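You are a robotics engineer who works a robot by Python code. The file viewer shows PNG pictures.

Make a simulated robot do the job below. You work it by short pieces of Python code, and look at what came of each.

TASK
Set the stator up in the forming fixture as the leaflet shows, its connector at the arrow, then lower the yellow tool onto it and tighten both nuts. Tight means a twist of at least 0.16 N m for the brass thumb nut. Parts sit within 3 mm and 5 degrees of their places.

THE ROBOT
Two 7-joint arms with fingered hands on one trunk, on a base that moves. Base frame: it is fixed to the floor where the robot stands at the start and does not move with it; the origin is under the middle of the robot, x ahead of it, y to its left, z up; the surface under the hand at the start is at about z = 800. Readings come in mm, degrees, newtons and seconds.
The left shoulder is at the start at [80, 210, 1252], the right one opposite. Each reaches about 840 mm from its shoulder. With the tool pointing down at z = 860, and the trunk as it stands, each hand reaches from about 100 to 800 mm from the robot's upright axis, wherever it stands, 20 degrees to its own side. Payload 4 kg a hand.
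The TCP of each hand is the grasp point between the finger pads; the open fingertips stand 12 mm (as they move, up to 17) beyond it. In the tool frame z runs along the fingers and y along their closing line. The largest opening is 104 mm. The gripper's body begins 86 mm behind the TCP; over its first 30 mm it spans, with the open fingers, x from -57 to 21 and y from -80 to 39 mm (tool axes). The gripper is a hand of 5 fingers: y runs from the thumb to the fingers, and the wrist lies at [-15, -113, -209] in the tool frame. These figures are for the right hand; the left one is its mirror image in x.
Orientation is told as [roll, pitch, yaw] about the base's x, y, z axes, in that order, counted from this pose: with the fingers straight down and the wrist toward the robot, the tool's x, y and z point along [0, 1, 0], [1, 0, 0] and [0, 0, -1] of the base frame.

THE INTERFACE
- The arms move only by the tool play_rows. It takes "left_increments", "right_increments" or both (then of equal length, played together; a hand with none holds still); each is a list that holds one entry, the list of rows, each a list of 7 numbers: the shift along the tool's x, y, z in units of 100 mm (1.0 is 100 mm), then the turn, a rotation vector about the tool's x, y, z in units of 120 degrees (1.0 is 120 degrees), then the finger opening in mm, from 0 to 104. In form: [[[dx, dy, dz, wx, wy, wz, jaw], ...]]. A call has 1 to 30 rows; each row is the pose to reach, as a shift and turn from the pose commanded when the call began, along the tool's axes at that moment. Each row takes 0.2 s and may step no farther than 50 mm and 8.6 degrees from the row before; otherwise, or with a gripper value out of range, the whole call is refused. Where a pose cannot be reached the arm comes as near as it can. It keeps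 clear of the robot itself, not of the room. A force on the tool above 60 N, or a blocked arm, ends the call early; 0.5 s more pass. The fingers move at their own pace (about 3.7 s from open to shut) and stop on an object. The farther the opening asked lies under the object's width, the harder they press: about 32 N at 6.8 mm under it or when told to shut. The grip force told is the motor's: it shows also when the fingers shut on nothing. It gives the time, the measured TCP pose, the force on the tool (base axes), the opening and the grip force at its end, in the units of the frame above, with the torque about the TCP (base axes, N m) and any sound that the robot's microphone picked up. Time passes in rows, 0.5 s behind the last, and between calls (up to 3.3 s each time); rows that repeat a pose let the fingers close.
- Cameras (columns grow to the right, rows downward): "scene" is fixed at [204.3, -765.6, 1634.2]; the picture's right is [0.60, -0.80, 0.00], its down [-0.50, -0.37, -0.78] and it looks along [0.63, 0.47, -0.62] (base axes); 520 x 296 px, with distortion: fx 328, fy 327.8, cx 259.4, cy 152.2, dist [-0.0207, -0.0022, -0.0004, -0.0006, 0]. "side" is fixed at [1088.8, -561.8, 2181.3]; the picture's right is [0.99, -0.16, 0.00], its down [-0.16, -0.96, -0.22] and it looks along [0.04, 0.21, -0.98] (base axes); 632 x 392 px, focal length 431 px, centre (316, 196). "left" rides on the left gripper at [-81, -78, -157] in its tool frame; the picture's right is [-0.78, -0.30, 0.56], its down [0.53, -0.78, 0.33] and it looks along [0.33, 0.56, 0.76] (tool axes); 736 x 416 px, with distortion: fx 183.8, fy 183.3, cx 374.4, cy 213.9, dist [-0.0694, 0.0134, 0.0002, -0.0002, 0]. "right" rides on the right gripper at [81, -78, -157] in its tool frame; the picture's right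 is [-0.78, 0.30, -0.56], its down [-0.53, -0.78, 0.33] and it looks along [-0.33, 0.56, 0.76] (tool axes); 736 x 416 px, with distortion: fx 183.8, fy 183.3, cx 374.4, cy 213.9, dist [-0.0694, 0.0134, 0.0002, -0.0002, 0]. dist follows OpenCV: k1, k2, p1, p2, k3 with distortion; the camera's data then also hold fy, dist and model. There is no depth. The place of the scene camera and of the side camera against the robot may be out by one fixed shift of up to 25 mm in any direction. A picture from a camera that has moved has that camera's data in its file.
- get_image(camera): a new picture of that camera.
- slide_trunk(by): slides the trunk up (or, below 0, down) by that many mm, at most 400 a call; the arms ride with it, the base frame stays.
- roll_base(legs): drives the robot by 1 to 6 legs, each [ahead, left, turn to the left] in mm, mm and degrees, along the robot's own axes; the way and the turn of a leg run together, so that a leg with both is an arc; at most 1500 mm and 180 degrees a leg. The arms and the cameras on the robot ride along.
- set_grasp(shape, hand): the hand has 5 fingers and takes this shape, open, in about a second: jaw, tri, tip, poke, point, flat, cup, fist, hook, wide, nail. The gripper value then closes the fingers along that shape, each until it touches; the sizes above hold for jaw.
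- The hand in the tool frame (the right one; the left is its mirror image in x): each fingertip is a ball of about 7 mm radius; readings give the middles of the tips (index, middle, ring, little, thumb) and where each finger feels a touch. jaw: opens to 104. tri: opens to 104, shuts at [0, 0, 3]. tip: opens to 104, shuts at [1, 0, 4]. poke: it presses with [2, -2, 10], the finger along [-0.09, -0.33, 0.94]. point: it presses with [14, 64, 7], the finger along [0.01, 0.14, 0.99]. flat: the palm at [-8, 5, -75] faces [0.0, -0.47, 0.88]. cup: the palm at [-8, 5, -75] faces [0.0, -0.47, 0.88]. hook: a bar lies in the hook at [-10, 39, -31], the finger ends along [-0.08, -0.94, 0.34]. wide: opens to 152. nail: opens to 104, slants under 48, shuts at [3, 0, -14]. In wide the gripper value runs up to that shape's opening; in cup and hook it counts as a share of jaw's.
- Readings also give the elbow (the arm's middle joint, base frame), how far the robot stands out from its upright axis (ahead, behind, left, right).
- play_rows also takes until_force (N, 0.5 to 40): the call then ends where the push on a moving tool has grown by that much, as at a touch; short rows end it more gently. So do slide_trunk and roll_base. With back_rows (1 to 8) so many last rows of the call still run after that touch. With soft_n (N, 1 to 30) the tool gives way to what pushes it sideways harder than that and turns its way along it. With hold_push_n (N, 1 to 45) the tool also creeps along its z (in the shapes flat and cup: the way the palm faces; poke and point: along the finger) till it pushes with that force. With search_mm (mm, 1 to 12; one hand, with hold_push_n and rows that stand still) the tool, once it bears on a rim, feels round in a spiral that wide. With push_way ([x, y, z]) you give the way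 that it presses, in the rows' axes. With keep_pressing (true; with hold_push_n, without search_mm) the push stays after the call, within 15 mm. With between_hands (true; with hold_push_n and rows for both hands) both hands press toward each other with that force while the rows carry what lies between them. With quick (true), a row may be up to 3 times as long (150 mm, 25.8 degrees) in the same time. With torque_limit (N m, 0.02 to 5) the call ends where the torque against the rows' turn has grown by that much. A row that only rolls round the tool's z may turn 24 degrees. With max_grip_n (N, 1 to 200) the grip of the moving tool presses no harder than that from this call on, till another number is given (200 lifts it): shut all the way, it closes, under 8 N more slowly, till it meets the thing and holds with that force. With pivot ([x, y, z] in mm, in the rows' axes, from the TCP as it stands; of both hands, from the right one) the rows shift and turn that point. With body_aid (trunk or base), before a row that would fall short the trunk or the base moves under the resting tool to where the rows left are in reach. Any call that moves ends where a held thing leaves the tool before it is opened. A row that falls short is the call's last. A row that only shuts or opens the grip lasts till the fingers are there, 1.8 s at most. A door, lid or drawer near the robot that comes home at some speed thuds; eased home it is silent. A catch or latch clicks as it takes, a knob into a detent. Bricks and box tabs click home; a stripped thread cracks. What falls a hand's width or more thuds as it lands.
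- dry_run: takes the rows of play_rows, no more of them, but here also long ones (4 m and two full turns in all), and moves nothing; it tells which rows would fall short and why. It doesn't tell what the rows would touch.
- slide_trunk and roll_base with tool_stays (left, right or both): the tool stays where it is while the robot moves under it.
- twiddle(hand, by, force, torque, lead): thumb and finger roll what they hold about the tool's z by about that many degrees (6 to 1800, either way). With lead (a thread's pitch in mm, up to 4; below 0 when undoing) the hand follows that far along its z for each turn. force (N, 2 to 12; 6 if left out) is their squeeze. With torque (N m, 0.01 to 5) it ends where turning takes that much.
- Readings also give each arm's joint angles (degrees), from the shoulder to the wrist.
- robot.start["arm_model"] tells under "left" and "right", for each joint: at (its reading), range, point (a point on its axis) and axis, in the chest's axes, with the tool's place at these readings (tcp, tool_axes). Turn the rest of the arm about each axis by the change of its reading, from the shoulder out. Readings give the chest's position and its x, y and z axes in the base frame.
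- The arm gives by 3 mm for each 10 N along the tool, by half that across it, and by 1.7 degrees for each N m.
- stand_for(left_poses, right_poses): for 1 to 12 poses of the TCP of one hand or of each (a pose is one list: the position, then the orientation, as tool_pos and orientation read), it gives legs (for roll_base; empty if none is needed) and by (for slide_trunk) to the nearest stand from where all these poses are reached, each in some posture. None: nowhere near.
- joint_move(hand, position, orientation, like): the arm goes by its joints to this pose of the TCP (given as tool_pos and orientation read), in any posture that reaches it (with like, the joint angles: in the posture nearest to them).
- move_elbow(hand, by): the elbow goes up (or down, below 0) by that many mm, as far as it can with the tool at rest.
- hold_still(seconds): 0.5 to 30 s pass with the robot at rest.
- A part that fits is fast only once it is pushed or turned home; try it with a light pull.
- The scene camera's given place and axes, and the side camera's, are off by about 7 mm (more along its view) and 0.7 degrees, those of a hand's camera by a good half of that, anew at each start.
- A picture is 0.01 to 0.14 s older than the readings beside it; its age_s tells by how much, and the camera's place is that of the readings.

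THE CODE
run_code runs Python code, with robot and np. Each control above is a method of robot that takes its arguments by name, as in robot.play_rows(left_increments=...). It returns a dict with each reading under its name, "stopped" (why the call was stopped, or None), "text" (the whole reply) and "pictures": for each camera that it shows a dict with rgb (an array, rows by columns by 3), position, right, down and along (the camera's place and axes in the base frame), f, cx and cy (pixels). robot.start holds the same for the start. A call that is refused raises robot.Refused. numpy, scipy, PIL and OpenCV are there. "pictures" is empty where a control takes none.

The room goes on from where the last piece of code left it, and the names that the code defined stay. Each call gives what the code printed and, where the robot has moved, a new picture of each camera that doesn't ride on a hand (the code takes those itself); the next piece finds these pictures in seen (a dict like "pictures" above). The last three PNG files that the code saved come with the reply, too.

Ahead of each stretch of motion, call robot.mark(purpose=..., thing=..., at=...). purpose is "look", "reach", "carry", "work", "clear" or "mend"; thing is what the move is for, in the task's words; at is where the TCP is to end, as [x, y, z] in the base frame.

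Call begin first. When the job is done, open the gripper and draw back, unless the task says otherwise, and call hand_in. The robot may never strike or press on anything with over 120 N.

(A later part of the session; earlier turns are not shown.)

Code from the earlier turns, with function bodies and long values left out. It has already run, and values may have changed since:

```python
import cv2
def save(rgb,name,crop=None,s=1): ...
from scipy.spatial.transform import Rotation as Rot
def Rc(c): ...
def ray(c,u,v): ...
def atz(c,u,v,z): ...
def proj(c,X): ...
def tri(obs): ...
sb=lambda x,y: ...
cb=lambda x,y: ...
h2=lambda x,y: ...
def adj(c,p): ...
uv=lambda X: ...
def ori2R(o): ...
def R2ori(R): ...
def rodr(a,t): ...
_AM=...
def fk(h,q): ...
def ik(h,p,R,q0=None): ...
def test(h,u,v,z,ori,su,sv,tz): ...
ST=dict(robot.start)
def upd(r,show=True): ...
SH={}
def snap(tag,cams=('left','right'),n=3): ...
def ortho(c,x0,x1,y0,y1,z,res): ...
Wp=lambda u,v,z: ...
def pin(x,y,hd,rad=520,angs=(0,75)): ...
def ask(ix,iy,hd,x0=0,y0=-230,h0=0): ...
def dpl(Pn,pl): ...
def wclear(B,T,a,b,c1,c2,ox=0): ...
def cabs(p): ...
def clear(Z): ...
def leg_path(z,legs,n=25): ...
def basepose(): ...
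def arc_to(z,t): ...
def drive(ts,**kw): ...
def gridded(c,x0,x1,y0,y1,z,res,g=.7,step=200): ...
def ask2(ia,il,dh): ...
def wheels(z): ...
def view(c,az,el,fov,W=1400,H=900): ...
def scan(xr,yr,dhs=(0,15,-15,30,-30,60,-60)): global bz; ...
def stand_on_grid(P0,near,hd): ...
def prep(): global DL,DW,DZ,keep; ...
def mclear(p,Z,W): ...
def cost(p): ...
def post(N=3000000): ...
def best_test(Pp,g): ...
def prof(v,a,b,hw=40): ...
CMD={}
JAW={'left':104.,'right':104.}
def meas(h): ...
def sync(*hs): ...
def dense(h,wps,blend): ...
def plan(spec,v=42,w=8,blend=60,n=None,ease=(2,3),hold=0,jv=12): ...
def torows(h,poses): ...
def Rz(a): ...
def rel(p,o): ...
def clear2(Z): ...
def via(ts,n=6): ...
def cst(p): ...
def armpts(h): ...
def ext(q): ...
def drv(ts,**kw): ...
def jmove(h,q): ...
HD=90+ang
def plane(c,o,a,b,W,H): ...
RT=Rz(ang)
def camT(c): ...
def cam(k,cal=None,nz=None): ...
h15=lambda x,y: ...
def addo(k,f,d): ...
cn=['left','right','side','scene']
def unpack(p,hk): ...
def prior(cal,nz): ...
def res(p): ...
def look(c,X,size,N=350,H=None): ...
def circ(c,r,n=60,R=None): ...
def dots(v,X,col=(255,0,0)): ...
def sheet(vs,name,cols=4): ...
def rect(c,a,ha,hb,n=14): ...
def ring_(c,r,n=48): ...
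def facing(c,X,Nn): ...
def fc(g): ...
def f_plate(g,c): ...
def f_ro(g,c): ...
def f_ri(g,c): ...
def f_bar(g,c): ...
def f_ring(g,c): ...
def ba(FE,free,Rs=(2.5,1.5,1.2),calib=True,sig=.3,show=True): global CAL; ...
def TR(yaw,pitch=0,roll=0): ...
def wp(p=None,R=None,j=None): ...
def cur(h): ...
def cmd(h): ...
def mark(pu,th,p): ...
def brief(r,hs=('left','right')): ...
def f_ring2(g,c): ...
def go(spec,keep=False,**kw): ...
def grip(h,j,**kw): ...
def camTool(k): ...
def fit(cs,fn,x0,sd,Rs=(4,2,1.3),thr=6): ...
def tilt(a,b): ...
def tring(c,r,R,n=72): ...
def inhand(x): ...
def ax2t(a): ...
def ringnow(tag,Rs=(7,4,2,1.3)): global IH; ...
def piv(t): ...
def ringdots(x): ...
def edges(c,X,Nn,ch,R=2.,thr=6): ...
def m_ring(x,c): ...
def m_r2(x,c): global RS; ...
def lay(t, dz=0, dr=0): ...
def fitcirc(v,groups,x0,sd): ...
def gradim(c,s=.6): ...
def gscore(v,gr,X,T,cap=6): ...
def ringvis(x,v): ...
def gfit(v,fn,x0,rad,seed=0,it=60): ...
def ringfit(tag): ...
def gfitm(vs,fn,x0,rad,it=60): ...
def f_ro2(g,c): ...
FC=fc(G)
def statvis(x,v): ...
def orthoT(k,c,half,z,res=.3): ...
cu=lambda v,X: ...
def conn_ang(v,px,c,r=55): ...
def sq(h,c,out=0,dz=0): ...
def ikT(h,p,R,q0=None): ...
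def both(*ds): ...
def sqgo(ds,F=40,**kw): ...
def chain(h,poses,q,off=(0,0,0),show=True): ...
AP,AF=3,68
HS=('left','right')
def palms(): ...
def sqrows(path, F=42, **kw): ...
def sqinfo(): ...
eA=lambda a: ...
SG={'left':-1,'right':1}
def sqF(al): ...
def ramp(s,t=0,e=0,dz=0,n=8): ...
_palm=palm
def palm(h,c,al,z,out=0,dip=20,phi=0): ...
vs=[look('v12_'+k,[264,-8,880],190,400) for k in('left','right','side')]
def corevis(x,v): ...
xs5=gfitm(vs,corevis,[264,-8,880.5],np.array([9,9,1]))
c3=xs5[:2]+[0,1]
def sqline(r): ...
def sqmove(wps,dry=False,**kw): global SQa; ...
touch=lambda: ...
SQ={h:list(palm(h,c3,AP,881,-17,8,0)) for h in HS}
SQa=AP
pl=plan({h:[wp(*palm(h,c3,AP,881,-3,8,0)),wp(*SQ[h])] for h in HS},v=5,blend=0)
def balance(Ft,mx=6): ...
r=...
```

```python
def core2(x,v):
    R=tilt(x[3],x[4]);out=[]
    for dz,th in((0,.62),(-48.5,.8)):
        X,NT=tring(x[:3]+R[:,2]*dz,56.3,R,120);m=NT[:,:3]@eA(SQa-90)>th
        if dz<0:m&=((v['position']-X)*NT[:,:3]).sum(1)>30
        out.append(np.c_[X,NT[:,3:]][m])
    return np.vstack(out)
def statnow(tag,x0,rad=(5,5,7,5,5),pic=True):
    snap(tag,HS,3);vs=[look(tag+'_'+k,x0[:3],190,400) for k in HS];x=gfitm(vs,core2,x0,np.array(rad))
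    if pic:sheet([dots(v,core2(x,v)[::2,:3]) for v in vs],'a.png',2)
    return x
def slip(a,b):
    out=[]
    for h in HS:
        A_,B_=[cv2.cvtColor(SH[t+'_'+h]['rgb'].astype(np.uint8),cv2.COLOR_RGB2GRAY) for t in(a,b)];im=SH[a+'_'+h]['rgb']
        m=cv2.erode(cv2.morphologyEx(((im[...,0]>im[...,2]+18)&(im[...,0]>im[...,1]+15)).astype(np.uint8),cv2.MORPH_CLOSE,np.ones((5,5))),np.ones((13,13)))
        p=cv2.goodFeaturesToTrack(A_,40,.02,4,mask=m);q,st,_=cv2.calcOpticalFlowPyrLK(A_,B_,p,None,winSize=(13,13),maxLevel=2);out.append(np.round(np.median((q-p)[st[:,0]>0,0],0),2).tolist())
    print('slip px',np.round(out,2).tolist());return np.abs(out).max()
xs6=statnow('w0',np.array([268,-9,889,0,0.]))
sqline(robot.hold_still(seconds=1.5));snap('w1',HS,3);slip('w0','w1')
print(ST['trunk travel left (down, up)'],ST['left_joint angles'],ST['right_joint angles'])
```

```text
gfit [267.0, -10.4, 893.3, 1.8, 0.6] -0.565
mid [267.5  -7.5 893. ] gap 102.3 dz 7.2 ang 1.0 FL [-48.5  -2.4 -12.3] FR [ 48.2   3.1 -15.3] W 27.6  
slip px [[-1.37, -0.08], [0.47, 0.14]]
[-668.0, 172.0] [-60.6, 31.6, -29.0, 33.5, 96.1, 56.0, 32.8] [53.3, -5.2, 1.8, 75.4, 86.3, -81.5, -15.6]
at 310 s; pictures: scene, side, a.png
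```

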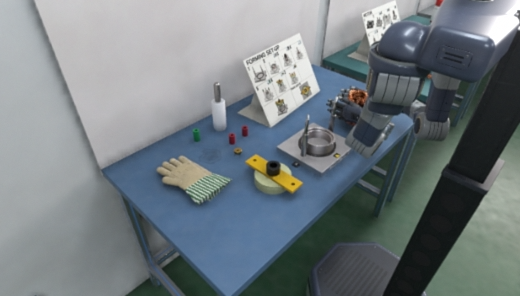

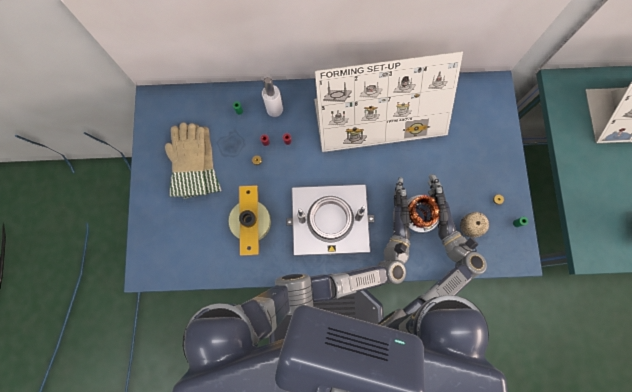

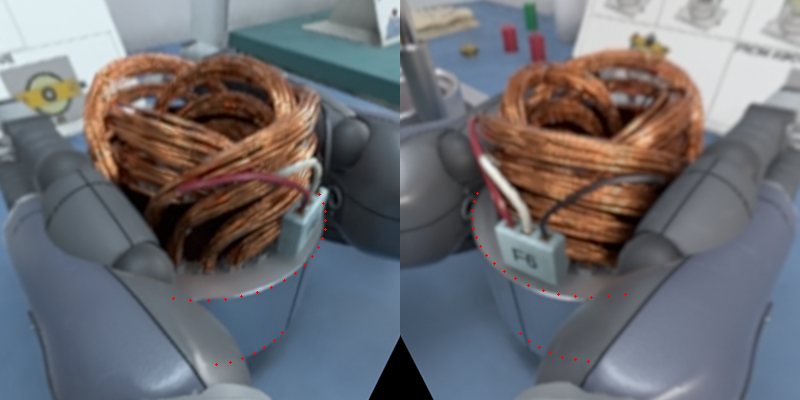

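```python
for i in range(3):
    r=sqmove(ramp([0,0,12],n=4,**balance(48.5,2)))
    if r['stopped']:break
touch()
xs7=statnow('w2',xs6+[0,0,35,0,0]);slip('w1','w2');print(ST['time_s'])
def inpalm(x):return x[:3]-np.mean([uv(p) for p in palms()],0)
print(xs6[:3]-[267.7,-7.2,893],inpalm(xs7))
for h in HS:c=cam('w2_'+h);X=xs7[:3]+[0,-20,30];print(h,'px per mm down',(proj(c,X-[0,0,1])-proj(c,X)).round(2).tolist(),'fwd',(proj(c,X+[0,1,0])-proj(c,X)).round(2).tolist(),'right',(proj(c,X+[1,0,0])-proj(c,X)).round(2).tolist())
```

```text
mid [267.1  -7.9 906.1] gap 102.1 dz 7.9 ang 0.4 FL [-48.7  -2.8 -12.9] FR [ 49.4   3.6 -15.3] W 28.2  
mid [268.2  -7.5 917.6] gap 101.6 dz 5.1 ang 1.1 FL [-47.6  -4.7 -15.9] FR [ 46.8   3.3 -12.2] W 28.1  
mid [268.7  -7.3 929.5] gap 101.1 dz 7.1 ang 0.5 FL [-49.3  -4.5 -13.6] FR [ 48.4   4.1 -14. ] W 27.6  
['left_touch: [-, -, -, -, [-19.9, -5.1, -73.3]]', 'right_touch: [-, -, -, [-49.3, 20.1, -71.7], [22.7, 3.5, -68.4]]']
gfit [268.0, -10.7, 931.4, 5.0, 1.6] -0.512
slip px [[-0.79, 1.13], [0.11, -0.69]]
314.1
[-0.7 -3.2  0.3] [-0.7 -3.4  1.9]
left px per mm down [[-1.15, 0.42]] fwd [[0.15, -1.18]] right [[0.85, 0.79]]
right px per mm down [[1.11, 0.43]] fwd [[-0.03, -1.2]] right [[0.84, -0.66]]
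at 314 s; pictures: scene, side, a.png
```

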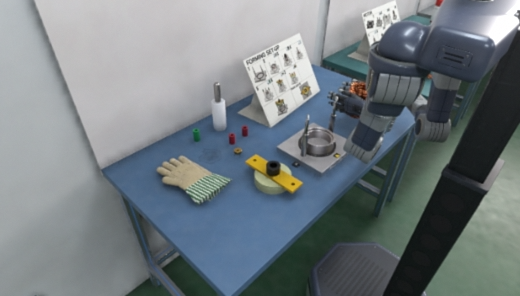

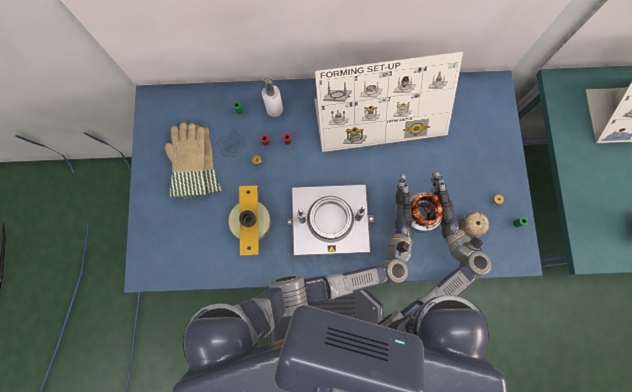

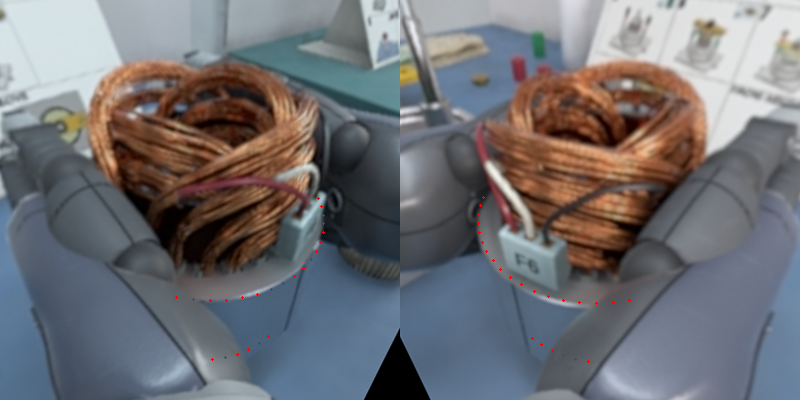

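```python
OFF=inpalm(xs7)+[0,0,-1.5];RC=np.array([-3.2,-7.3,867.5])
def statpred():return np.mean([uv(p) for p in palms()],0)+Rz(SQa-AP)@OFF
def base_carry(target,turn):
    global SQa
    b=basepose();s=wp(statpred())[0];t=wp(np.r_[target[:2],0])[0];nb=t[:2]+(Rz(turn)@np.r_[b[:2]-s[:2],0])[:2]
    r=robot.roll_base(legs=[arc_to(b,[nb[0],nb[1],b[2]+turn])]);sqline(r);b2=basepose();dt=(b2[2]-b[2]+180)%360-180;SQa+=dt
    o1,o2=uv(np.r_[b[:2],0]),uv(np.r_[b2[:2],0])
    for h in HS:SQ[h]=[o2+Rz(dt)@(SQ[h][0]-o1),Rz(dt)@SQ[h][1]]
    return r
def trunk_carry(by,**kw):
    z0=ST['chest position'][2];r=robot.slide_trunk(by=float(by),**kw);sqline(r)
    for h in HS:SQ[h][0]=SQ[h][0]+[0,0,ST['chest position'][2]-z0]
    return r
r=trunk_carry(168);snap('w3',HS,2)
if not r['stopped'] and slip('w2','w3')<4:
    r=base_carry(RC,72);print(statpred(),SQa)
    xs8=statnow('w4',np.r_[statpred(),0,0]);slip('w3','w4');print(inpalm(xs8),ST['time_s'])
```

```text
mid [ 269.3   -7.8 1096.6] gap 101.7 dz 6.5 ang 0.6 FL [-48.1  -4.  -13.9] FR [ 50.3   4.  -12.5] W 26.4  
slip px [[-0.52, 0.17], [0.83, 0.55]]
mid [ 267.5   -8.2 1098.1] gap 102.6 dz 5.8 ang 0.7 FL [ 1.2  0.2 -1.4] FR [-0.1  0.2 -0.4] W 1.8 stopped in leg 1: the robot was blocked (left hand on something outside, ahead, 1.07 m up); the commanded pose is now the measured one 
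[ 266.8  -11.6 1098.6] 3.0575680172054263
gfit [267.6, -14.6, 1103.4, -1.2, -4.3] -0.283
slip px [[3.58, 21.08], [9.77, 19.87]]
[ 0.1 -6.4  5.2] 318.6
at 319 s; pictures: scene, side, a.png
```

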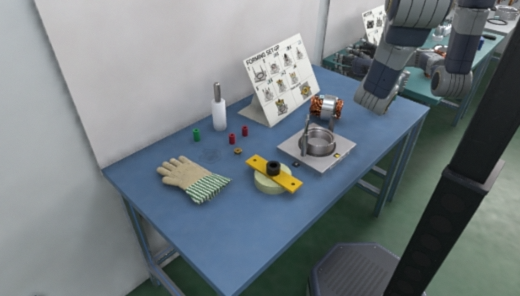

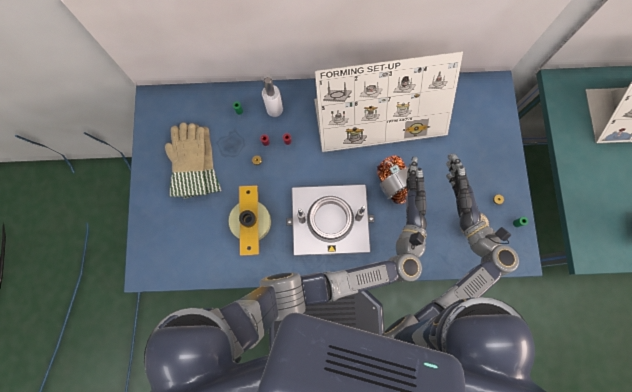

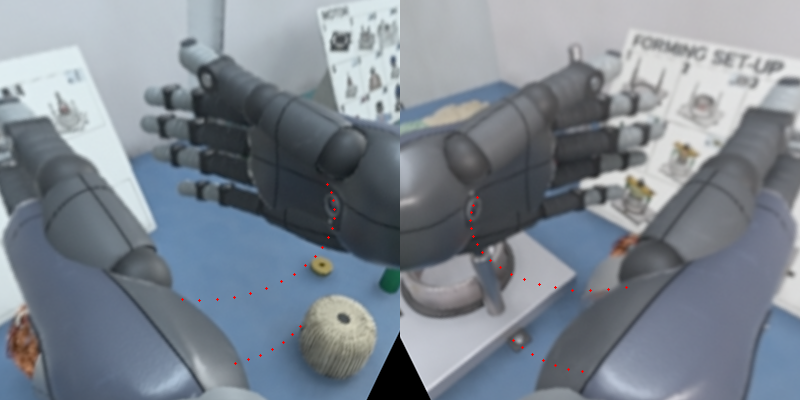

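```python
print([l for l in ST['text'].split('\n') if not l.startswith(('left_','right_'))])
snap('x0',cn,4)
d=np.abs(SH['x0_side']['rgb']-SH['u0_side']['rgb']).max(2)
save(np.vstack([SH['x0_side']['rgb'][40:300,130:560],np.repeat((d[40:300,130:560]*3).clip(0,255)[...,None],3,2)]),'a.png',None,2)
sheet([look('x0_'+k,[190,110,850],260,400) for k in cn],'b.png',4)
```

```text
['time_s: 318.6', 'trunk travel left (down, up): [-836.0, 4.0]', 'robot x, y, heading: [1087.1, -728.4, 83.1]', 'stands out: [506.0, 270.0, 297.0, 463.0]', 'chest position: [1091.3, -726.8, 1459.1]', 'chest axes: [[0.1219, 0.9925, -0.0015], [-0.9925, 0.1219, 0.0014], [0.0016, 0.0013, 1.0]]', 'heard: thud', 'stops so far: 6, the hardest at 62 N', 'stopped in leg 1: the robot was blocked (left hand on something outside, ahead, 1.07 m up); the commanded pose is now the measured one']
at 319 s; pictures: a.png, b.png
```

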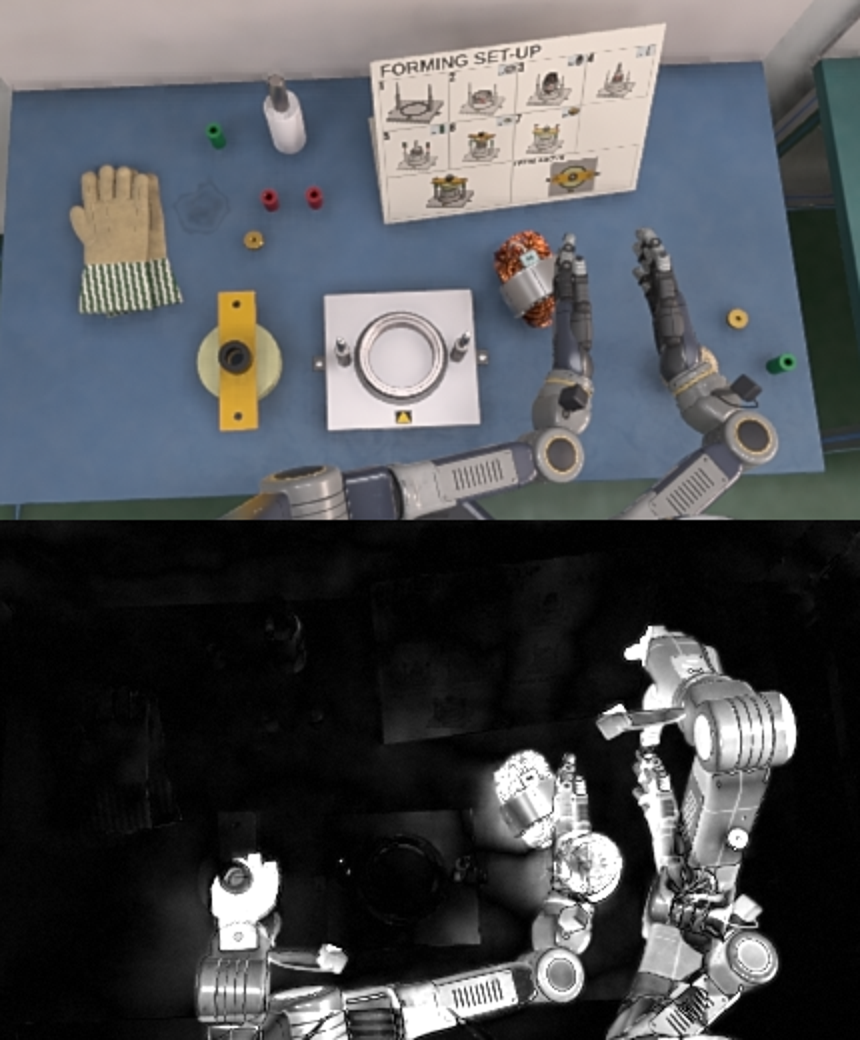

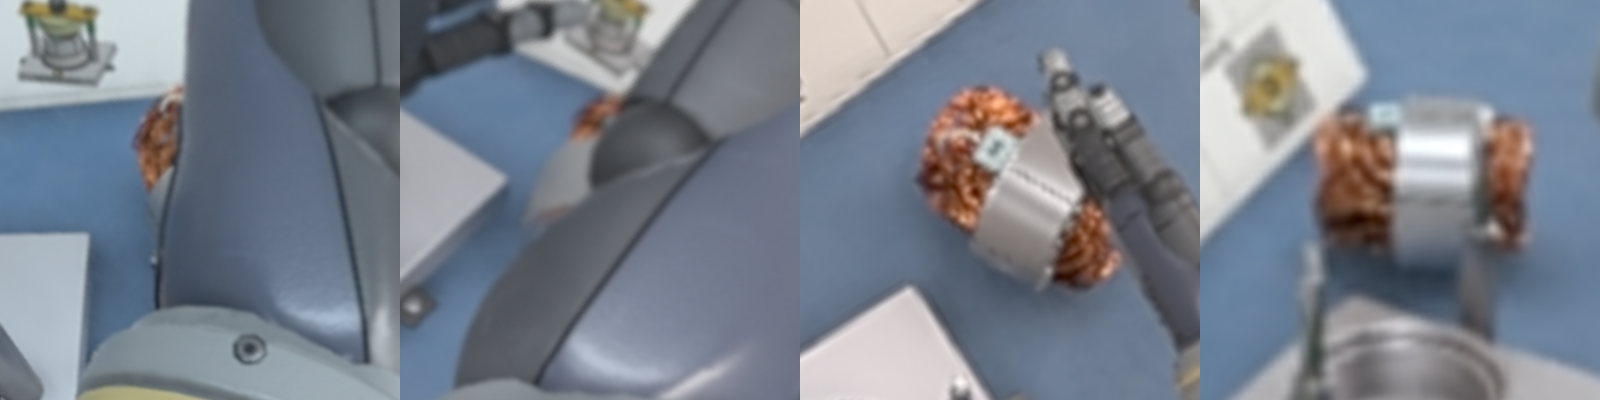

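```python
def lying(x,v):
    a=eA(x[2]);R=np.c_[np.cross([0,0,1.],a),[0,0,1.],a];c=np.r_[x[:2],856.8];out=[]
    for s in(1,-1):
        X,NT=tring(c+a*24.3*s,56.3,R,90);m=((v['position']-X)*NT[:,:3]).sum(1)>0;out.append(np.c_[X,NT[:,3:]][m])
    w=v['position']-c;w-=a*(w@a);n=np.cross(a,w/np.linalg.norm(w))
    for s in(1,-1):out.append(np.c_[c+s*n*56.3+np.linspace(-22,22,14)[:,None]*a,np.tile(a,(14,1))])
    return np.vstack(out)
vs=[look('x0_'+k,[195,105,856],220,400) for k in('side','scene')];xl=gfitm(vs,lying,[197,100,111],np.array([18,18,12]))
def rimpose(xl,depth,up=0,pitch=58):
    a=eA(xl[2]);R=TR(xl[2]-90,pitch);return np.r_[xl[:2],856.8+37.5+up]+a*(74.5-depth)+R@[2.5,0,0],R
ph,Rh=rimpose(xl,-35,25)
mark('mend','stator',rimpose(xl,15)[0])
pw_,Rw=palm('left',[40,-30],3,1120+168,0,8)
spec={'left':[wp(pw_,Rw)],'right':[wp(cur('right')[0]+[60,20,10],TR(-10,15,55)),wp(ph+[0,0,168],Rh)]}
if go(spec,dry=True)['text'].startswith('every'):
    go(spec);brief(robot.set_grasp(shape='tri',hand='right'),('right',));print(ST['right_fingertips'])
sheet([dots(v,lying(xl,v)[::2,:3]) for v in vs],'a.png',2)
```

```text
gfit [215.0, 94.1, 115.1] -0.423
dry 19 right hand would fall short: row 17, 18, 19 (row 17: joint 4 at its end (1 is at the shoulder); short by 14.0 mm and 5.0 degrees; no clear posture reaches the last pose from here; it does with the base 100.0 mm ahead and 0.0 to the left; it does with the tool turned by [29.0, 9.0, 0.0] degrees about the base axes; with body_aid the robot looks for a place from which the rows are in reach)
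left fingertips at the last pose, as now bent (base frame): [[1147.0, -270.0, 1293.0], [1153.0, -264.0, 1269.0], [1146.0, -274.0, 1248.0], [1143.0, -302.0, 1230.0], [1142.0, -311.0, 1327.0]]
right fingertips at the last pose, as now bent (base frame): [[1312.0, -110.0, 1018.0], [1333.0, -102.0, 1007.0], [1354.0, -96.0, 1016.0], [1376.0, -90.0, 1043.0], [1284.0, -121.0, 1064.0]]
at 319 s; pictures: scene, side, a.png
```

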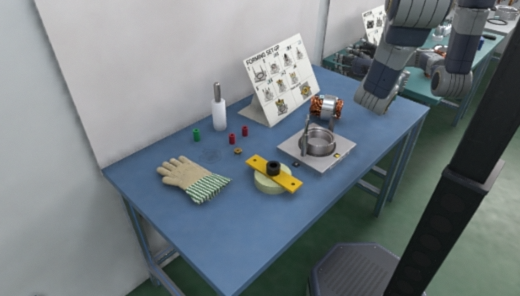

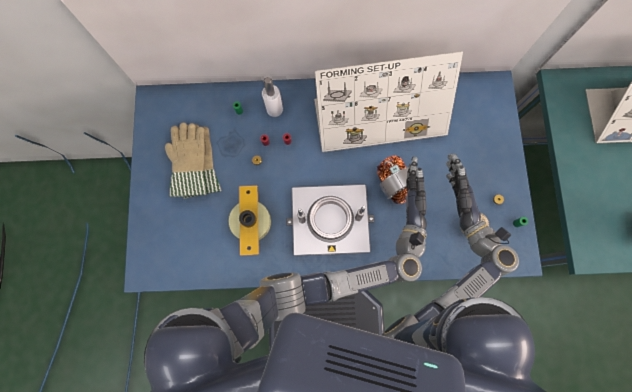

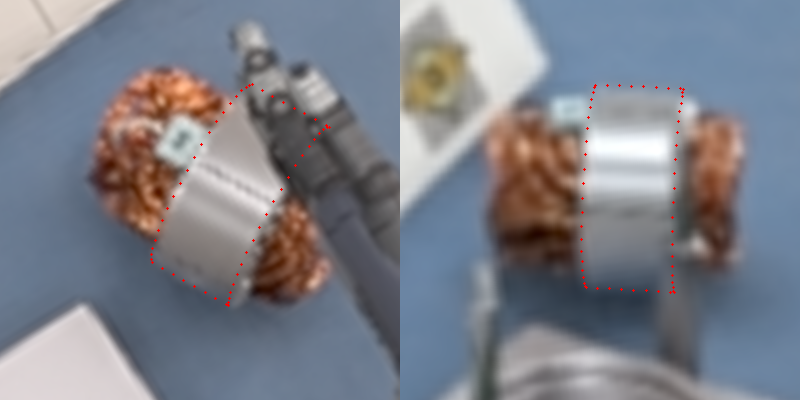

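```python
xl=gfitm(vs,lying,xl,np.array([8,8,6]))
def chain2(h,poses,q,su,sv,sh,cz):
    out=[];Rb=Rz(90+sh)
    for p,R in poses:
        q,e=ik(h,Rb.T@(p-[su,sv,cz]),Rb.T@R,np.array(q,float));m=np.minimum(q-_AM[h]['rg'][:,0],_AM[h]['rg'][:,1]-q);out.append('%d:%d%s'%(m.argmin()+1,m.min(),'!%d'%e if e>1 else ''))
    return ' '.join(out)
def tippose(p0,R0_,xl,t):
    a=eA(xl[2]);ax=np.cross(a,[0,0,1.]);c=np.r_[xl[:2],856.8];e1=c-a*24.3-[0,0,56.3];e2=c-a*55.8-[0,0,45];t1=min(t,19.7)
    A_=Rot.from_rotvec(ax*np.radians(t1)).as_matrix();p=e1+A_@(p0-e1);e2=e1+A_@(e2-e1);B_=Rot.from_rotvec(ax*np.radians(t-t1)).as_matrix()
    return e2+B_@(p-e2),B_@A_@R0_
rp=[rimpose(xl,-22,20)]+[tippose(*rimpose(xl,15),xl,t) for t in(0,30,60,90)]
SEQ=(([258,2],3,881),([258,2],3,930),([130,-3],37,930),(FC,70,930),(FC,70,905))
for stn in((-20,-385,0,1292),(40,-350,0,1292),(70,-360,8,1292),(100,-380,15,1292),(130,-400,22,1292)):
    print(stn,'rim',chain2('right',rp,[10,40,0,60,0,-100,0],*stn),'| L',chain2('left',[palm('left',*s,-6,8) for s in SEQ],ST['left_joint angles'],*stn),'| R',chain2('right',[palm('right',*s,-6,8) for s in SEQ],ST['right_joint angles'],*stn))
```

```text
gfit [214.4, 92.9, 115.4] -0.72
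(-20, -385, 0, 1292) rim 4:0!17 4:0 6:8 6:23 6:33 | L 4:28 4:44 6:25 6:2 6:3 | R 6:36 6:36 6:25 6:25 6:26
(40, -350, 0, 1292) rim 4:0!1 6:10 6:6 4:24 4:33 | L 4:50 1:55 6:23 6:0 6:1 | R 6:38 6:38 6:30 6:35 6:36
(70, -360, 8, 1292) rim 6:12 6:6 6:5 4:20 2:28 | L 4:51 1:56 6:32 6:9 6:9 | R 6:39 6:39 6:32 6:38 6:38
(100, -380, 15, 1292) rim 6:13 6:6 6:5 4:19 2:24 | L 4:51 1:59 6:42 6:18 6:19 | R 6:42 2:39 6:36 6:41 6:41
(130, -400, 22, 1292) rim 4:11 6:7 6:5 4:19 2:22 | L 4:49 4:62 6:51 6:27 6:27 | R 2:40 2:37 6:39 6:43 6:44
at 319 s; pictures: none, as the robot has not moved
```

```python
mark('mend','stator',rimpose(xl,15)[0])
drv([list(Wp(100,-380,0)[:2])+[HD+15]])
ph,Rh=rimpose(xl,-25,45);pw_,Rw=palm('left',[70,-20],10,1110+168,0,8)
spec={'left':[wp(pw_,Rw)],'right':[wp(cur('right')[0]+[40,20,20],TR(0,15,55)),wp(ph+[0,0,168],Rh)]}
if go(spec,dry=True)['text'].startswith('every'):
    go(spec);brief(robot.set_grasp(shape='tri',hand='right'),('right',));print(ST['right_fingertips']);JAW['right']=104.
    grip('right',42)
    print(uv(np.array(ST['left_elbow'])),uv(np.array(ST['right_elbow'])))
    snap('x1',('right',),3);save(SH['x1_right']['rgb'],'a.png',None,1.3)
```

```text
t 320.5 base [1215.2 -733.3   97.4] [1211.8, -729.5, 97.4] None
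dry 18 every row is in reach
left fingertips at the last pose, as now bent (base frame): [[1163.0, -270.0, 1283.0], [1168.0, -262.0, 1259.0], [1163.0, -274.0, 1238.0], [1164.0, -302.0, 1220.0], [1164.0, -311.0, 1317.0]]
right fingertips at the last pose, as now bent (base frame): [[1312.0, -120.0, 1040.0], [1334.0, -113.0, 1029.0], [1355.0, -106.0, 1038.0], [1376.0, -100.0, 1065.0], [1286.0, -131.0, 1086.0]]
t 325.3 left [  76.5   12.9 1281.6] [-86.1   7.2  38.3] F [-0.3 -0.  -0.4] T [-0.01, 0.01, -0.02] open 0.0 grip 0.0
t 325.3 right [ 167.4  181.  1108.3] [-0.  58.2 25.3] F [ 0.2  0.6 -0.5] T [0.02, -0.04, 0.02] open 96.0 grip 0.1
t 326.2 right [ 167.5  180.8 1108.5] [-0.1 58.2 25.1] F [-0.3 -0.8 -1.2] T [0.01, 0.01, 0.01] open 99.0 grip 0.0
[[8.4, 57.8, 3.4], [-8.7, 63.1, 4.3], [-25.5, -7.2, -51.3], [-37.2, -7.4, -55.4], [9.8, -52.1, 3.9]]
t 328.2 right [ 167.4  180.9 1108.4] [-0.1 58.2 25.1] F [-0.  -0.4  0.5] T [0.02, 0.0, -0.02] open 38.8 grip 0.1
  > left_mean force: [-0.15, 0.12, 0.09]
  > right_mean force: [-0.09, 0.03, 0.09]
[[8.9, 27.5, 3.7], [-8.9, 27.2, 3.6], [-25.2, -6.9, -55.2], [-36.4, -7.9, -61.6], [0.4, -28.5, 3.0]]
[-170.1 -442.7 1174.8] [ 251.3   15.4 1323.7]
at 328 s; pictures: scene, side, a.png
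```

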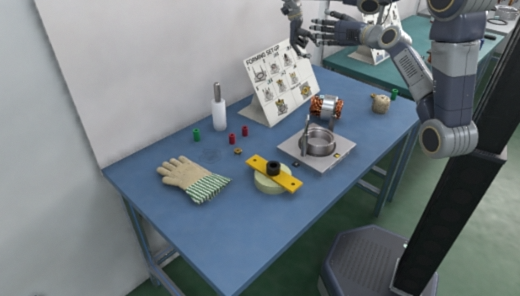

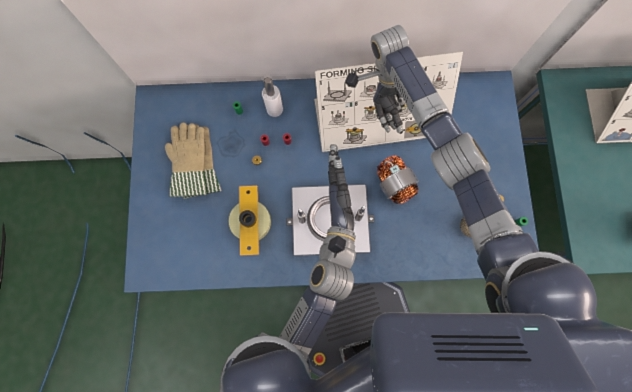

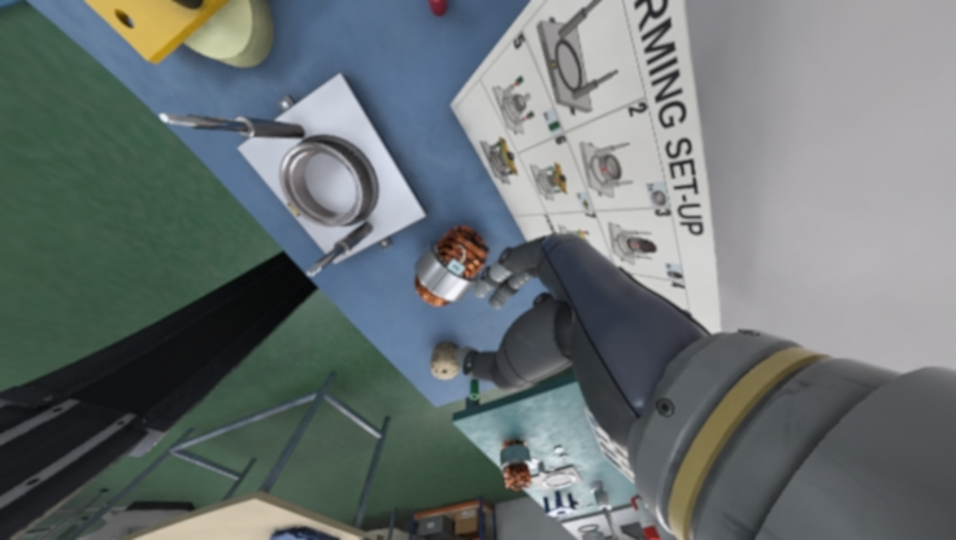

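```python
brief(robot.slide_trunk(by=-168))
snap('x2',('right','side','scene'),3)
vs=[look(k,np.r_[xl[:2],856],200,400) for k in('x2_right','x1_right','x2_side','x2_scene')];xl=gfitm(vs,lying,xl,np.array([5,5,4]))
a_=eA(xl[2]);R_=np.c_[np.cross([0,0,1.],a_),[0,0,1.],a_];ce=np.r_[xl[:2],856.8]+a_*74.5
sheet([dots(dots(v,lying(xl,v)[::2,:3]),np.vstack([circ(ce,45,30,R_),circ(ce,30,30,R_),ce-a_*40+[0,0,55]]),(0,255,0)) for v in vs[:3]],'a.png',3)
o=np.array([-33,375,1068.]);save(plane(cam('x1_right'),o,np.array([414,39,0.]),np.array([-19,228,800])-o,900,620),'b.png')
```

```text
t 330.8 left [  76.2   11.7 1114.6] [-86.3   7.2  38.2] F [ 1.1  0.1 -0.3] T [-0.03, -0.01, 0.0] open 0.0 grip 0.2
t 330.8 right [166.3 181.4 939.5] [-0.2 58.2 25.1] F [ 0.9 -0.6 -0.1] T [-0.01, -0.02, -0.02] open 38.8 grip 0.1
gfit [216.6, 95.0, 114.6] -0.425
at 331 s; pictures: scene, side, a.png, b.png
```

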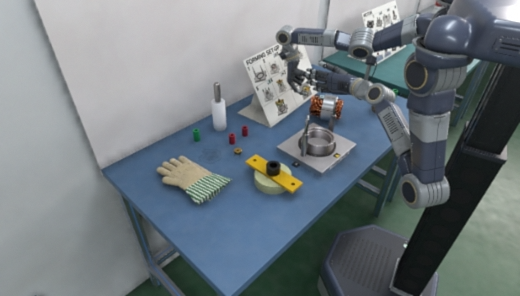

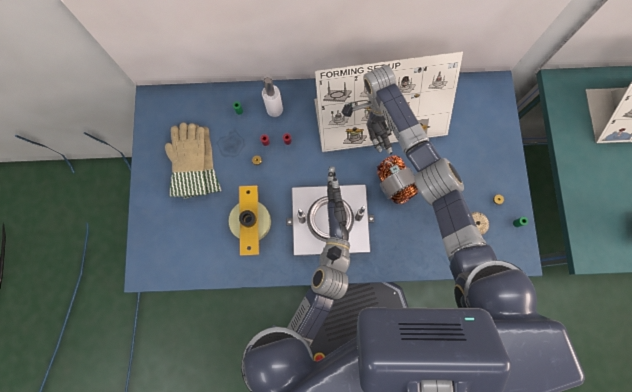

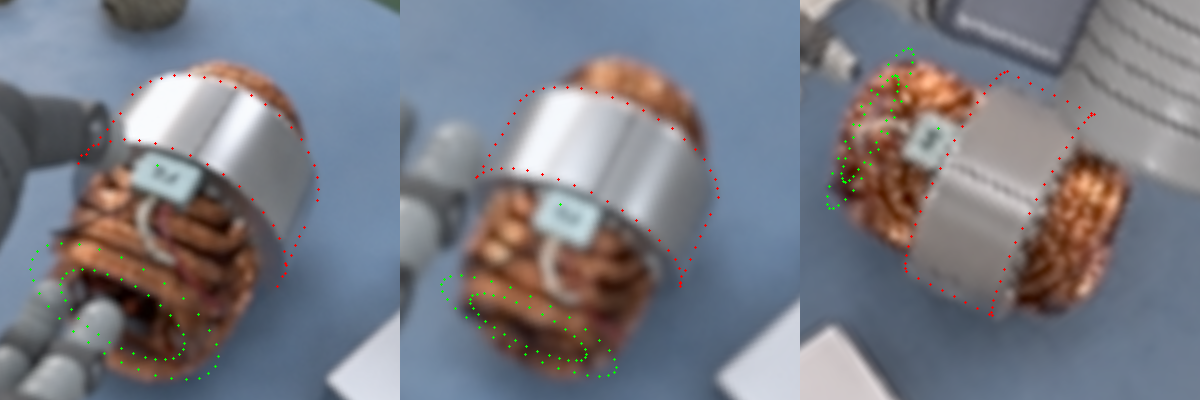

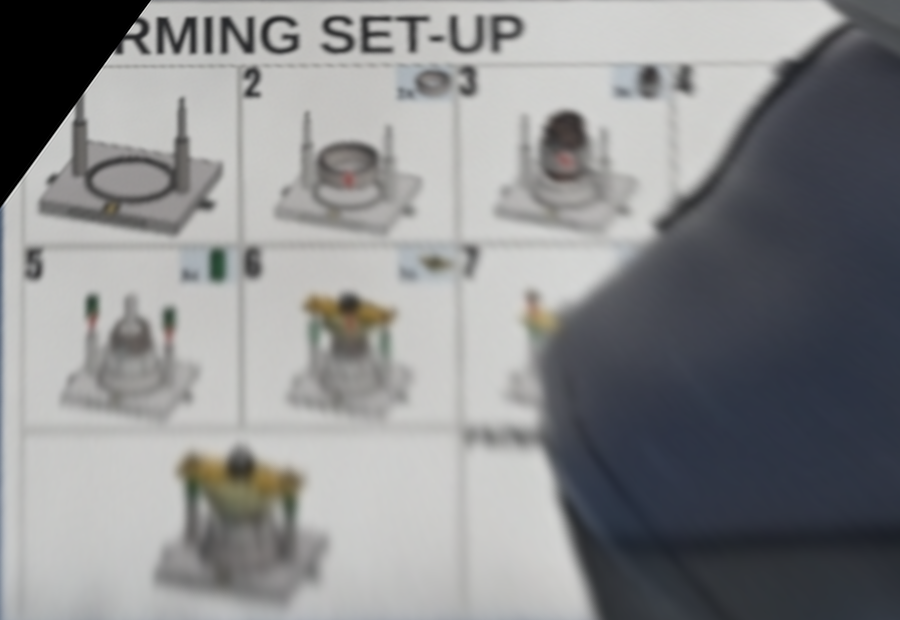

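```python
def rimpose(xl,depth,up=0,pitch=59):
    a=eA(xl[2]);return np.r_[xl[:2],856.8+37+up]+a*(74.5-depth),TR(xl[2]-90,pitch)
xl=np.array([215.8,94.2,115.])
go({'right':[wp(*rimpose(xl,-16),34),wp(*rimpose(xl,13),34)]},v=12,blend=10)
if np.linalg.norm(ST['right_ft_force'])<6:grip('right',0,max_grip_n=200)
snap('x3',('right','side'),3);vs=[look(k,np.r_[xl[:2],866]+eA(115)*30,200,400) for k in('x3_right','x3_side')]
sheet([dots(v,lying(xl,v)[::2,:3]) for v in vs],'a.png',2)
p0,R0_=cur('right');spec={'right':[wp(*tippose(p0,R0_,xl,t)) for t in(10,19.7,30,40,50,60,70,80,90)]};go(spec,w=5,blend=0,dry=True);print(tippose(p0,R0_,xl,90)[0])
```

```text
t 333.2 right [190.4 148.8 895.2] [-0.1 58.9 25.1] F [-0.7  0.4  1.5] T [-0.05, -0.02, -0.04] open 35.4 grip 0.0
  > right_touch: [-, -, -, -, [1.0, -20.3, 5.6]]
t 334.7 right [191.6 149.5 893.4] [-0.5 59.4 24.9] F [1.5 1.3 1. ] T [-0.36, -0.38, 0.03] open 16.9 grip 32.2
  > left_mean force: [0.09, 0.19, 0.04]
  > right_mean force: [0.53, 0.68, 0.18]
  > right_touch: [[16.1, 10.7, -1.1], [-12.1, 15.2, 3.0], -, -, [1.0, -9.3, 1.8]]
[[15.4, 10.9, 3.0], [-7.9, 18.3, 3.4], [-24.2, -7.2, -60.4], [-35.5, -8.6, -66.6], [-0.6, -12.6, 0.7]]
dry 21 every row is in reach
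right fingertips at the last pose, as now bent (base frame): [[1409.0, -403.0, 919.0], [1430.0, -390.0, 921.0], [1460.0, -437.0, 963.0], [1472.0, -438.0, 969.0], [1430.0, -419.0, 909.0]]
[276.  -31.5 916.7]
at 335 s; pictures: scene, side, a.png
```

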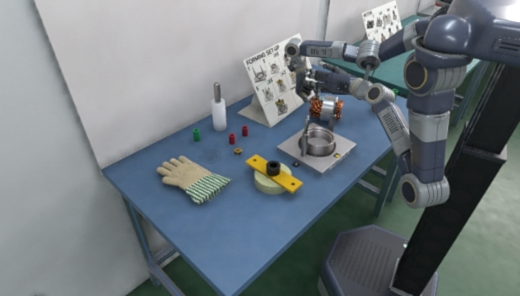

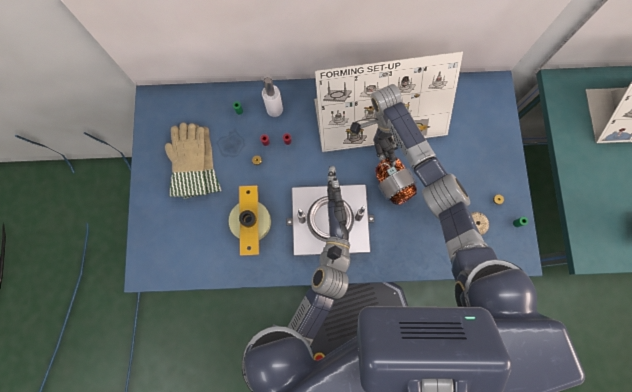

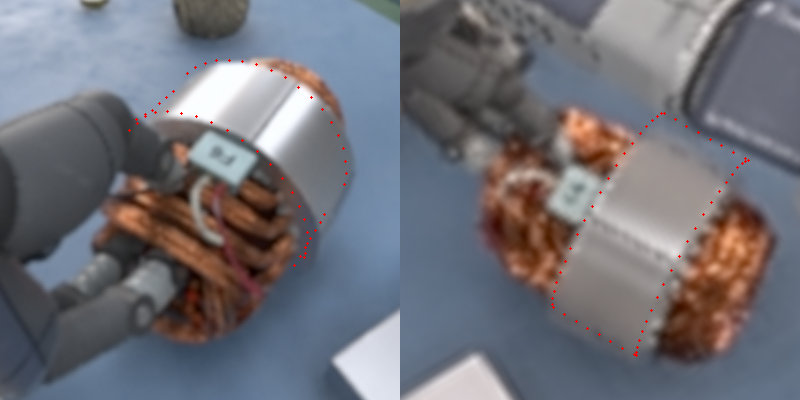

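```python
xl=gfitm(vs,lying,xl,np.array([8,8,4]))
spec={'right':[wp(*tippose(p0,R0_,xl,t)) for t in(10,19.7,30,40,50,60,70,80,90)]}
mark('mend','stator',tippose(p0,R0_,xl,90)[0])
go(spec,w=5,blend=0,ease=(2,4))
snap('x4',('right','side','scene'),3);c=np.r_[xl[:2],880]-eA(xl[2])*101
vs=[look('x4_'+k,c,220,400) for k in('right','side','scene')];xs2=gfitm(vs,statvis,np.r_[c,56.3,832],np.array([15,15,2,.3,2]))
sheet([dots(v,statvis(xs2,v)[::2,:3]) for v in vs],'a.png',3)
```

```text
gfit [215.6, 93.1, 114.9] -0.66
t 340.1 right [273.7 -31.4 917.9] [ -0.9 -30.9  25.2] F [-4.8  6.   3.7] T [-0.12, -0.14, 0.08] open 15.1 grip 32.1
  > right_touch: [[2.7, 9.9, 1.1], [-10.0, 12.0, 0.5], -, -, [-4.6, -6.1, 2.2]]
gfit [254.3, 3.8, 882.0, 56.0, 831.4] -0.47
at 340 s; pictures: scene, side, a.png
```

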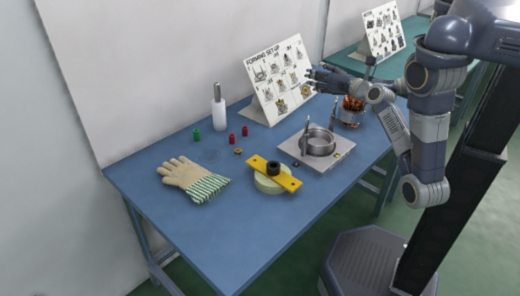

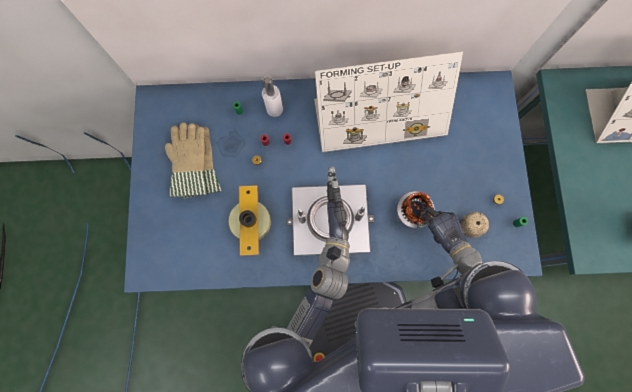

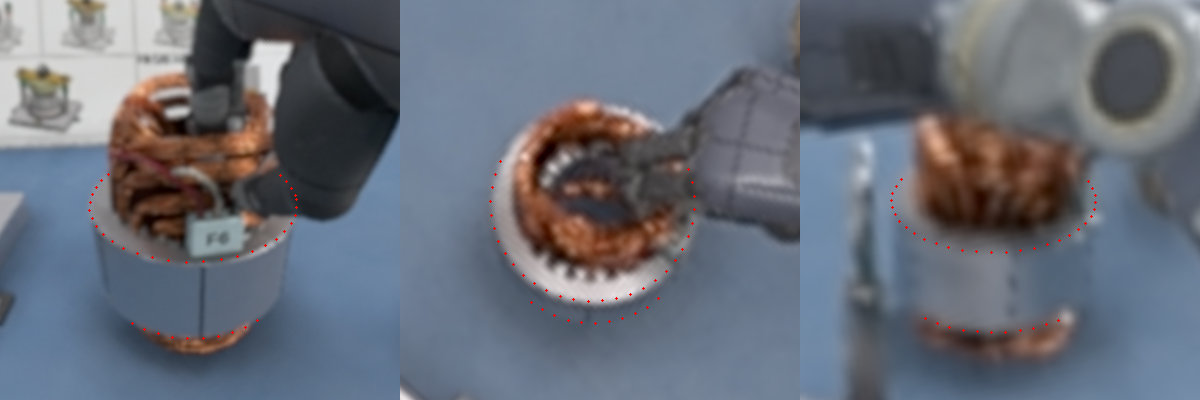

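```python
c3=xs2[:2];mark('mend','stator',palm('right',c3,AP,881,-5,8)[0])
p,R=cur('right');go({'right':[wp(p,None,34)]},jv=1000,ease=(0,0))
hov={'right':[wp(p+[0,0,70],R),wp(*palm('right',c3,AP,1030,40,8))],'left':[wp(*palm('left',[120,-10],6,1105,0,8)),wp(*palm('left',c3,AP,1085,40,8))]}
if go(hov,dry=True,blend=35)['text'].startswith('every'):
    go(hov,blend=35);brief(robot.set_grasp(shape='flat',hand='right'),('right',));JAW['right']=104.
    snap('x5',('side','scene'),3);vs=[look('x5_'+k,np.r_[c3,880],220,400) for k in('side','scene')];xs2=gfitm(vs,statvis,xs2,np.array([8,8,2,.3,2]));c3=(c3+xs2[:2])/2
    spec={h:[wp(*palm(h,c3,AP,975,10,8)),wp(*palm(h,c3,AP,881,8,8)),wp(*palm(h,c3,AP,881,3,8))] for h in HS}
    if go(spec,dry=True,blend=[30,3])['text'].startswith('every'):
        go(spec,blend=[30,3],v=25);sqinfo();SQa=AP
        xs5=statnow('x6',np.r_[c3,881,0,0],(6,6,1,.2,.2));print(ST['left_joint angles'],ST['right_joint angles'])
```

```text
t 342.6 right [274.  -31.2 917.4] [ -0.6 -31.2  25.1] F [ 0.2 -0.9  0.1] T [0.02, 0.0, -0.01] open 34.9 grip 0.1
  > left_mean force: [-0.08, -0.16, -0.18]
  > right_mean force: [-0.55, 2.01, 0.13]
dry 16 every row is in reach
left fingertips at the last pose, as now bent (base frame): [[1324.0, -259.0, 1091.0], [1329.0, -252.0, 1067.0], [1322.0, -263.0, 1046.0], [1320.0, -291.0, 1028.0], [1319.0, -300.0, 1125.0]]
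right fingertips at the last pose, as now bent (base frame): [[1452.0, -320.0, 1038.0], [1451.0, -322.0, 1021.0], [1485.0, -382.0, 1012.0], [1488.0, -388.0, 1001.0], [1426.0, -362.0, 1034.0]]
t 346.7 right [ 283.3   37.7 1032.6] [ 86.4   7.3 -25.6] F [ 0.   0.7 -0.1] T [0.04, 0.0, 0.0] open 34.9 grip 0.1
t 346.7 left [ 224.7   35.1 1088.6] [-86.5   6.8  31.6] F [-0.3 -0.8 -0.1] T [0.0, -0.01, -0.02] open 0.0 grip 0.1
t 347.6 right [ 283.3   37.8 1032.6] [ 86.5   7.3 -25.6] F [ 0.2 -0.3  0.3] T [0.01, -0.02, 0.0] open 96.1 grip 0.0
gfit [255.2, 3.7, 882.8, 56.2, 830.7] -0.449
dry 8 every row is in reach
left fingertips at the last pose, as now bent (base frame): [[1361.0, -263.0, 887.0], [1366.0, -256.0, 862.0], [1360.0, -267.0, 842.0], [1357.0, -295.0, 824.0], [1356.0, -303.0, 921.0]]
right fingertips at the last pose, as now bent (base frame): [[1471.0, -273.0, 886.0], [1472.0, -265.0, 863.0], [1463.0, -279.0, 843.0], [1465.0, -307.0, 823.0], [1471.0, -314.0, 926.0]]
t 350.3 left [262.3  34.4 885.4] [-86.    6.9  31.3] F [ 0.4 -0.5 -0.9] T [-0.02, -0.02, -0.01] open 0.0 grip 0.0
t 350.3 right [244.9  32.5 884. ] [ 86.2   7.2 -25.1] F [-0.2  0.6  0.1] T [-0.01, -0.01, 0.02] open 0.2 grip 0.0
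palms [195.5  -0.7 882.1] [315.1   4.6 880.4] mid [255.3   1.9 881.2] gap 119.7 ang 2.6 sumF [ 0.2  0.1 -0.8]
gfit [254.5, 5.5, 880.3, 0.1, 0.2] -0.61
[-50.8, 11.4, -25.4, 56.9, 77.8, 38.8, 30.6] [85.9, -24.2, -10.8, 84.2, 79.9, -84.1, -25.7]
at 350 s; pictures: scene, side, a.png
```

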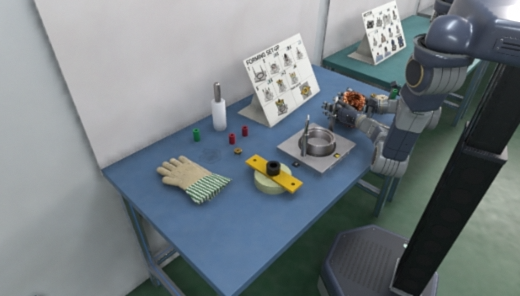

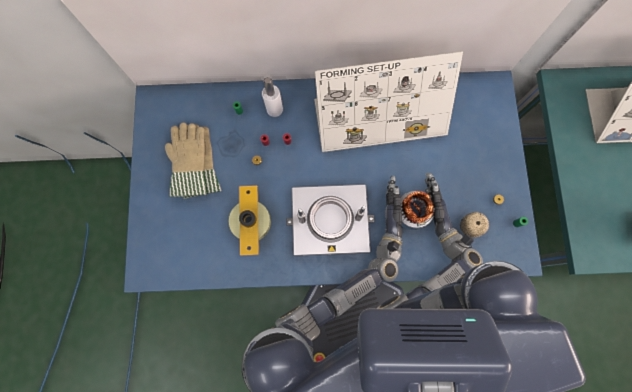

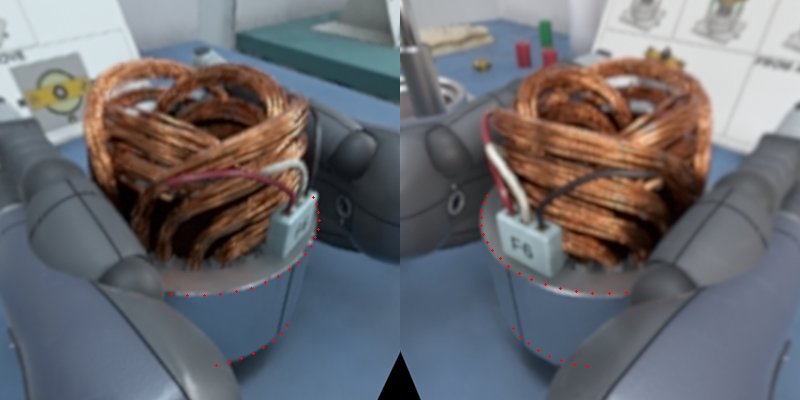

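```python
c3=xs5[:2]+[0,.5];sync();SQ={h:list(palm(h,c3,AP,879,-16,8,-.7)) for h in HS};SQa=AP
pl=plan({h:[wp(*palm(h,c3,AP,879,-3,8,-.7)),wp(*SQ[h])] for h in HS},v=5,blend=0)
mark('carry','stator',palm('right',FC,70,915,-6,8)[0])
r=robot.play_rows(**{h+'_increments':torows(h,pl[h]) for h in HS});sqline(r)
def balance(Ft,mx=6):
    F=sqF(SQa);dF=ST['right_ft_force'][2]-ST['left_ft_force'][2];return dict(e=float(np.clip((Ft-F)/3.,-mx,mx)),dz=float(np.clip(dF/4,-3,3)))
for i in range(3):
    if sqF(SQa)>37 or r['stopped']:break
    r=sqmove(ramp([0,0,0],n=2,**balance(41)))
touch()
for i in range(3):
    if r['stopped']:break
    r=sqmove(ramp([0,0,7],n=3,**balance(40,2)))
touch();xs6=statnow('x7',np.r_[c3,890,0,0],(5,5,10,5,5));print(inpalm(xs6))
d_=RC-xs6[:3];sqmove(ramp([0,0,40],n=3)+[(np.array([0,0,40])+s,t,e,z) for s,t,e,z in ramp([d_[0],d_[1],0],67,n=14)]+[([d_[0],d_[1],15],67,0,0)],dry=True)
```

```text
mid [255.1   7.1 877.9] gap 103.8 dz 0.0 ang 1.2 FL [-24.6  -4.7   6.1] FR [24.3  3.9 -1.3] W -4.8  
mid [255.6   7.7 878. ] gap 103.8 dz -0.8 ang 1.3 FL [-32.4  -7.    5.9] FR [33.5  4.4 -5.4] W -0.5  
mid [254.8   7.1 877.8] gap 105.1 dz 1.4 ang 2.5 FL [-35.6  -3.6   0.6] FR [36.3  3.3  5.4] W -6.0  
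mid [255.3   7.7 876.4] gap 103.7 dz 0.6 ang 1.1 FL [-38.5  -2.8  -0.7] FR [38.   3.7 -0.2] W 0.9  
['left_touch: [-, -, -, -, [-18.5, -7.8, -75.5]]', 'right_touch: [-, -, -, -, [23.5, 4.0, -67.9]]']
mid [255.3   6.9 879.5] gap 102.7 dz 2.3 ang 3.1 FL [-40.4  -3.7  -8.5] FR [ 39.6   4.4 -14.2] W 22.7  
mid [254.9   7.2 884.4] gap 102.5 dz 3.1 ang 1.9 FL [-39.3  -4.9 -12.7] FR [ 38.6   4.1 -12.9] W 25.6  
mid [254.8   7.5 891.1] gap 101.4 dz 6.5 ang 2.2 FL [-40.7  -3.  -15.9] FR [ 40.2   3.8 -12.7] W 28.6  
['left_touch: [-, -, -, -, [-19.1, -6.1, -73.4]]', 'right_touch: [-, -, -, [-50.0, 23.7, -70.2], [24.5, 4.0, -67.6]]']
gfit [253.6, 4.4, 886.7, 1.3, -0.8] -0.567
[-1.3 -3.1 -4.4]
every row is in reach
at 358 s; pictures: scene, side, a.png
```

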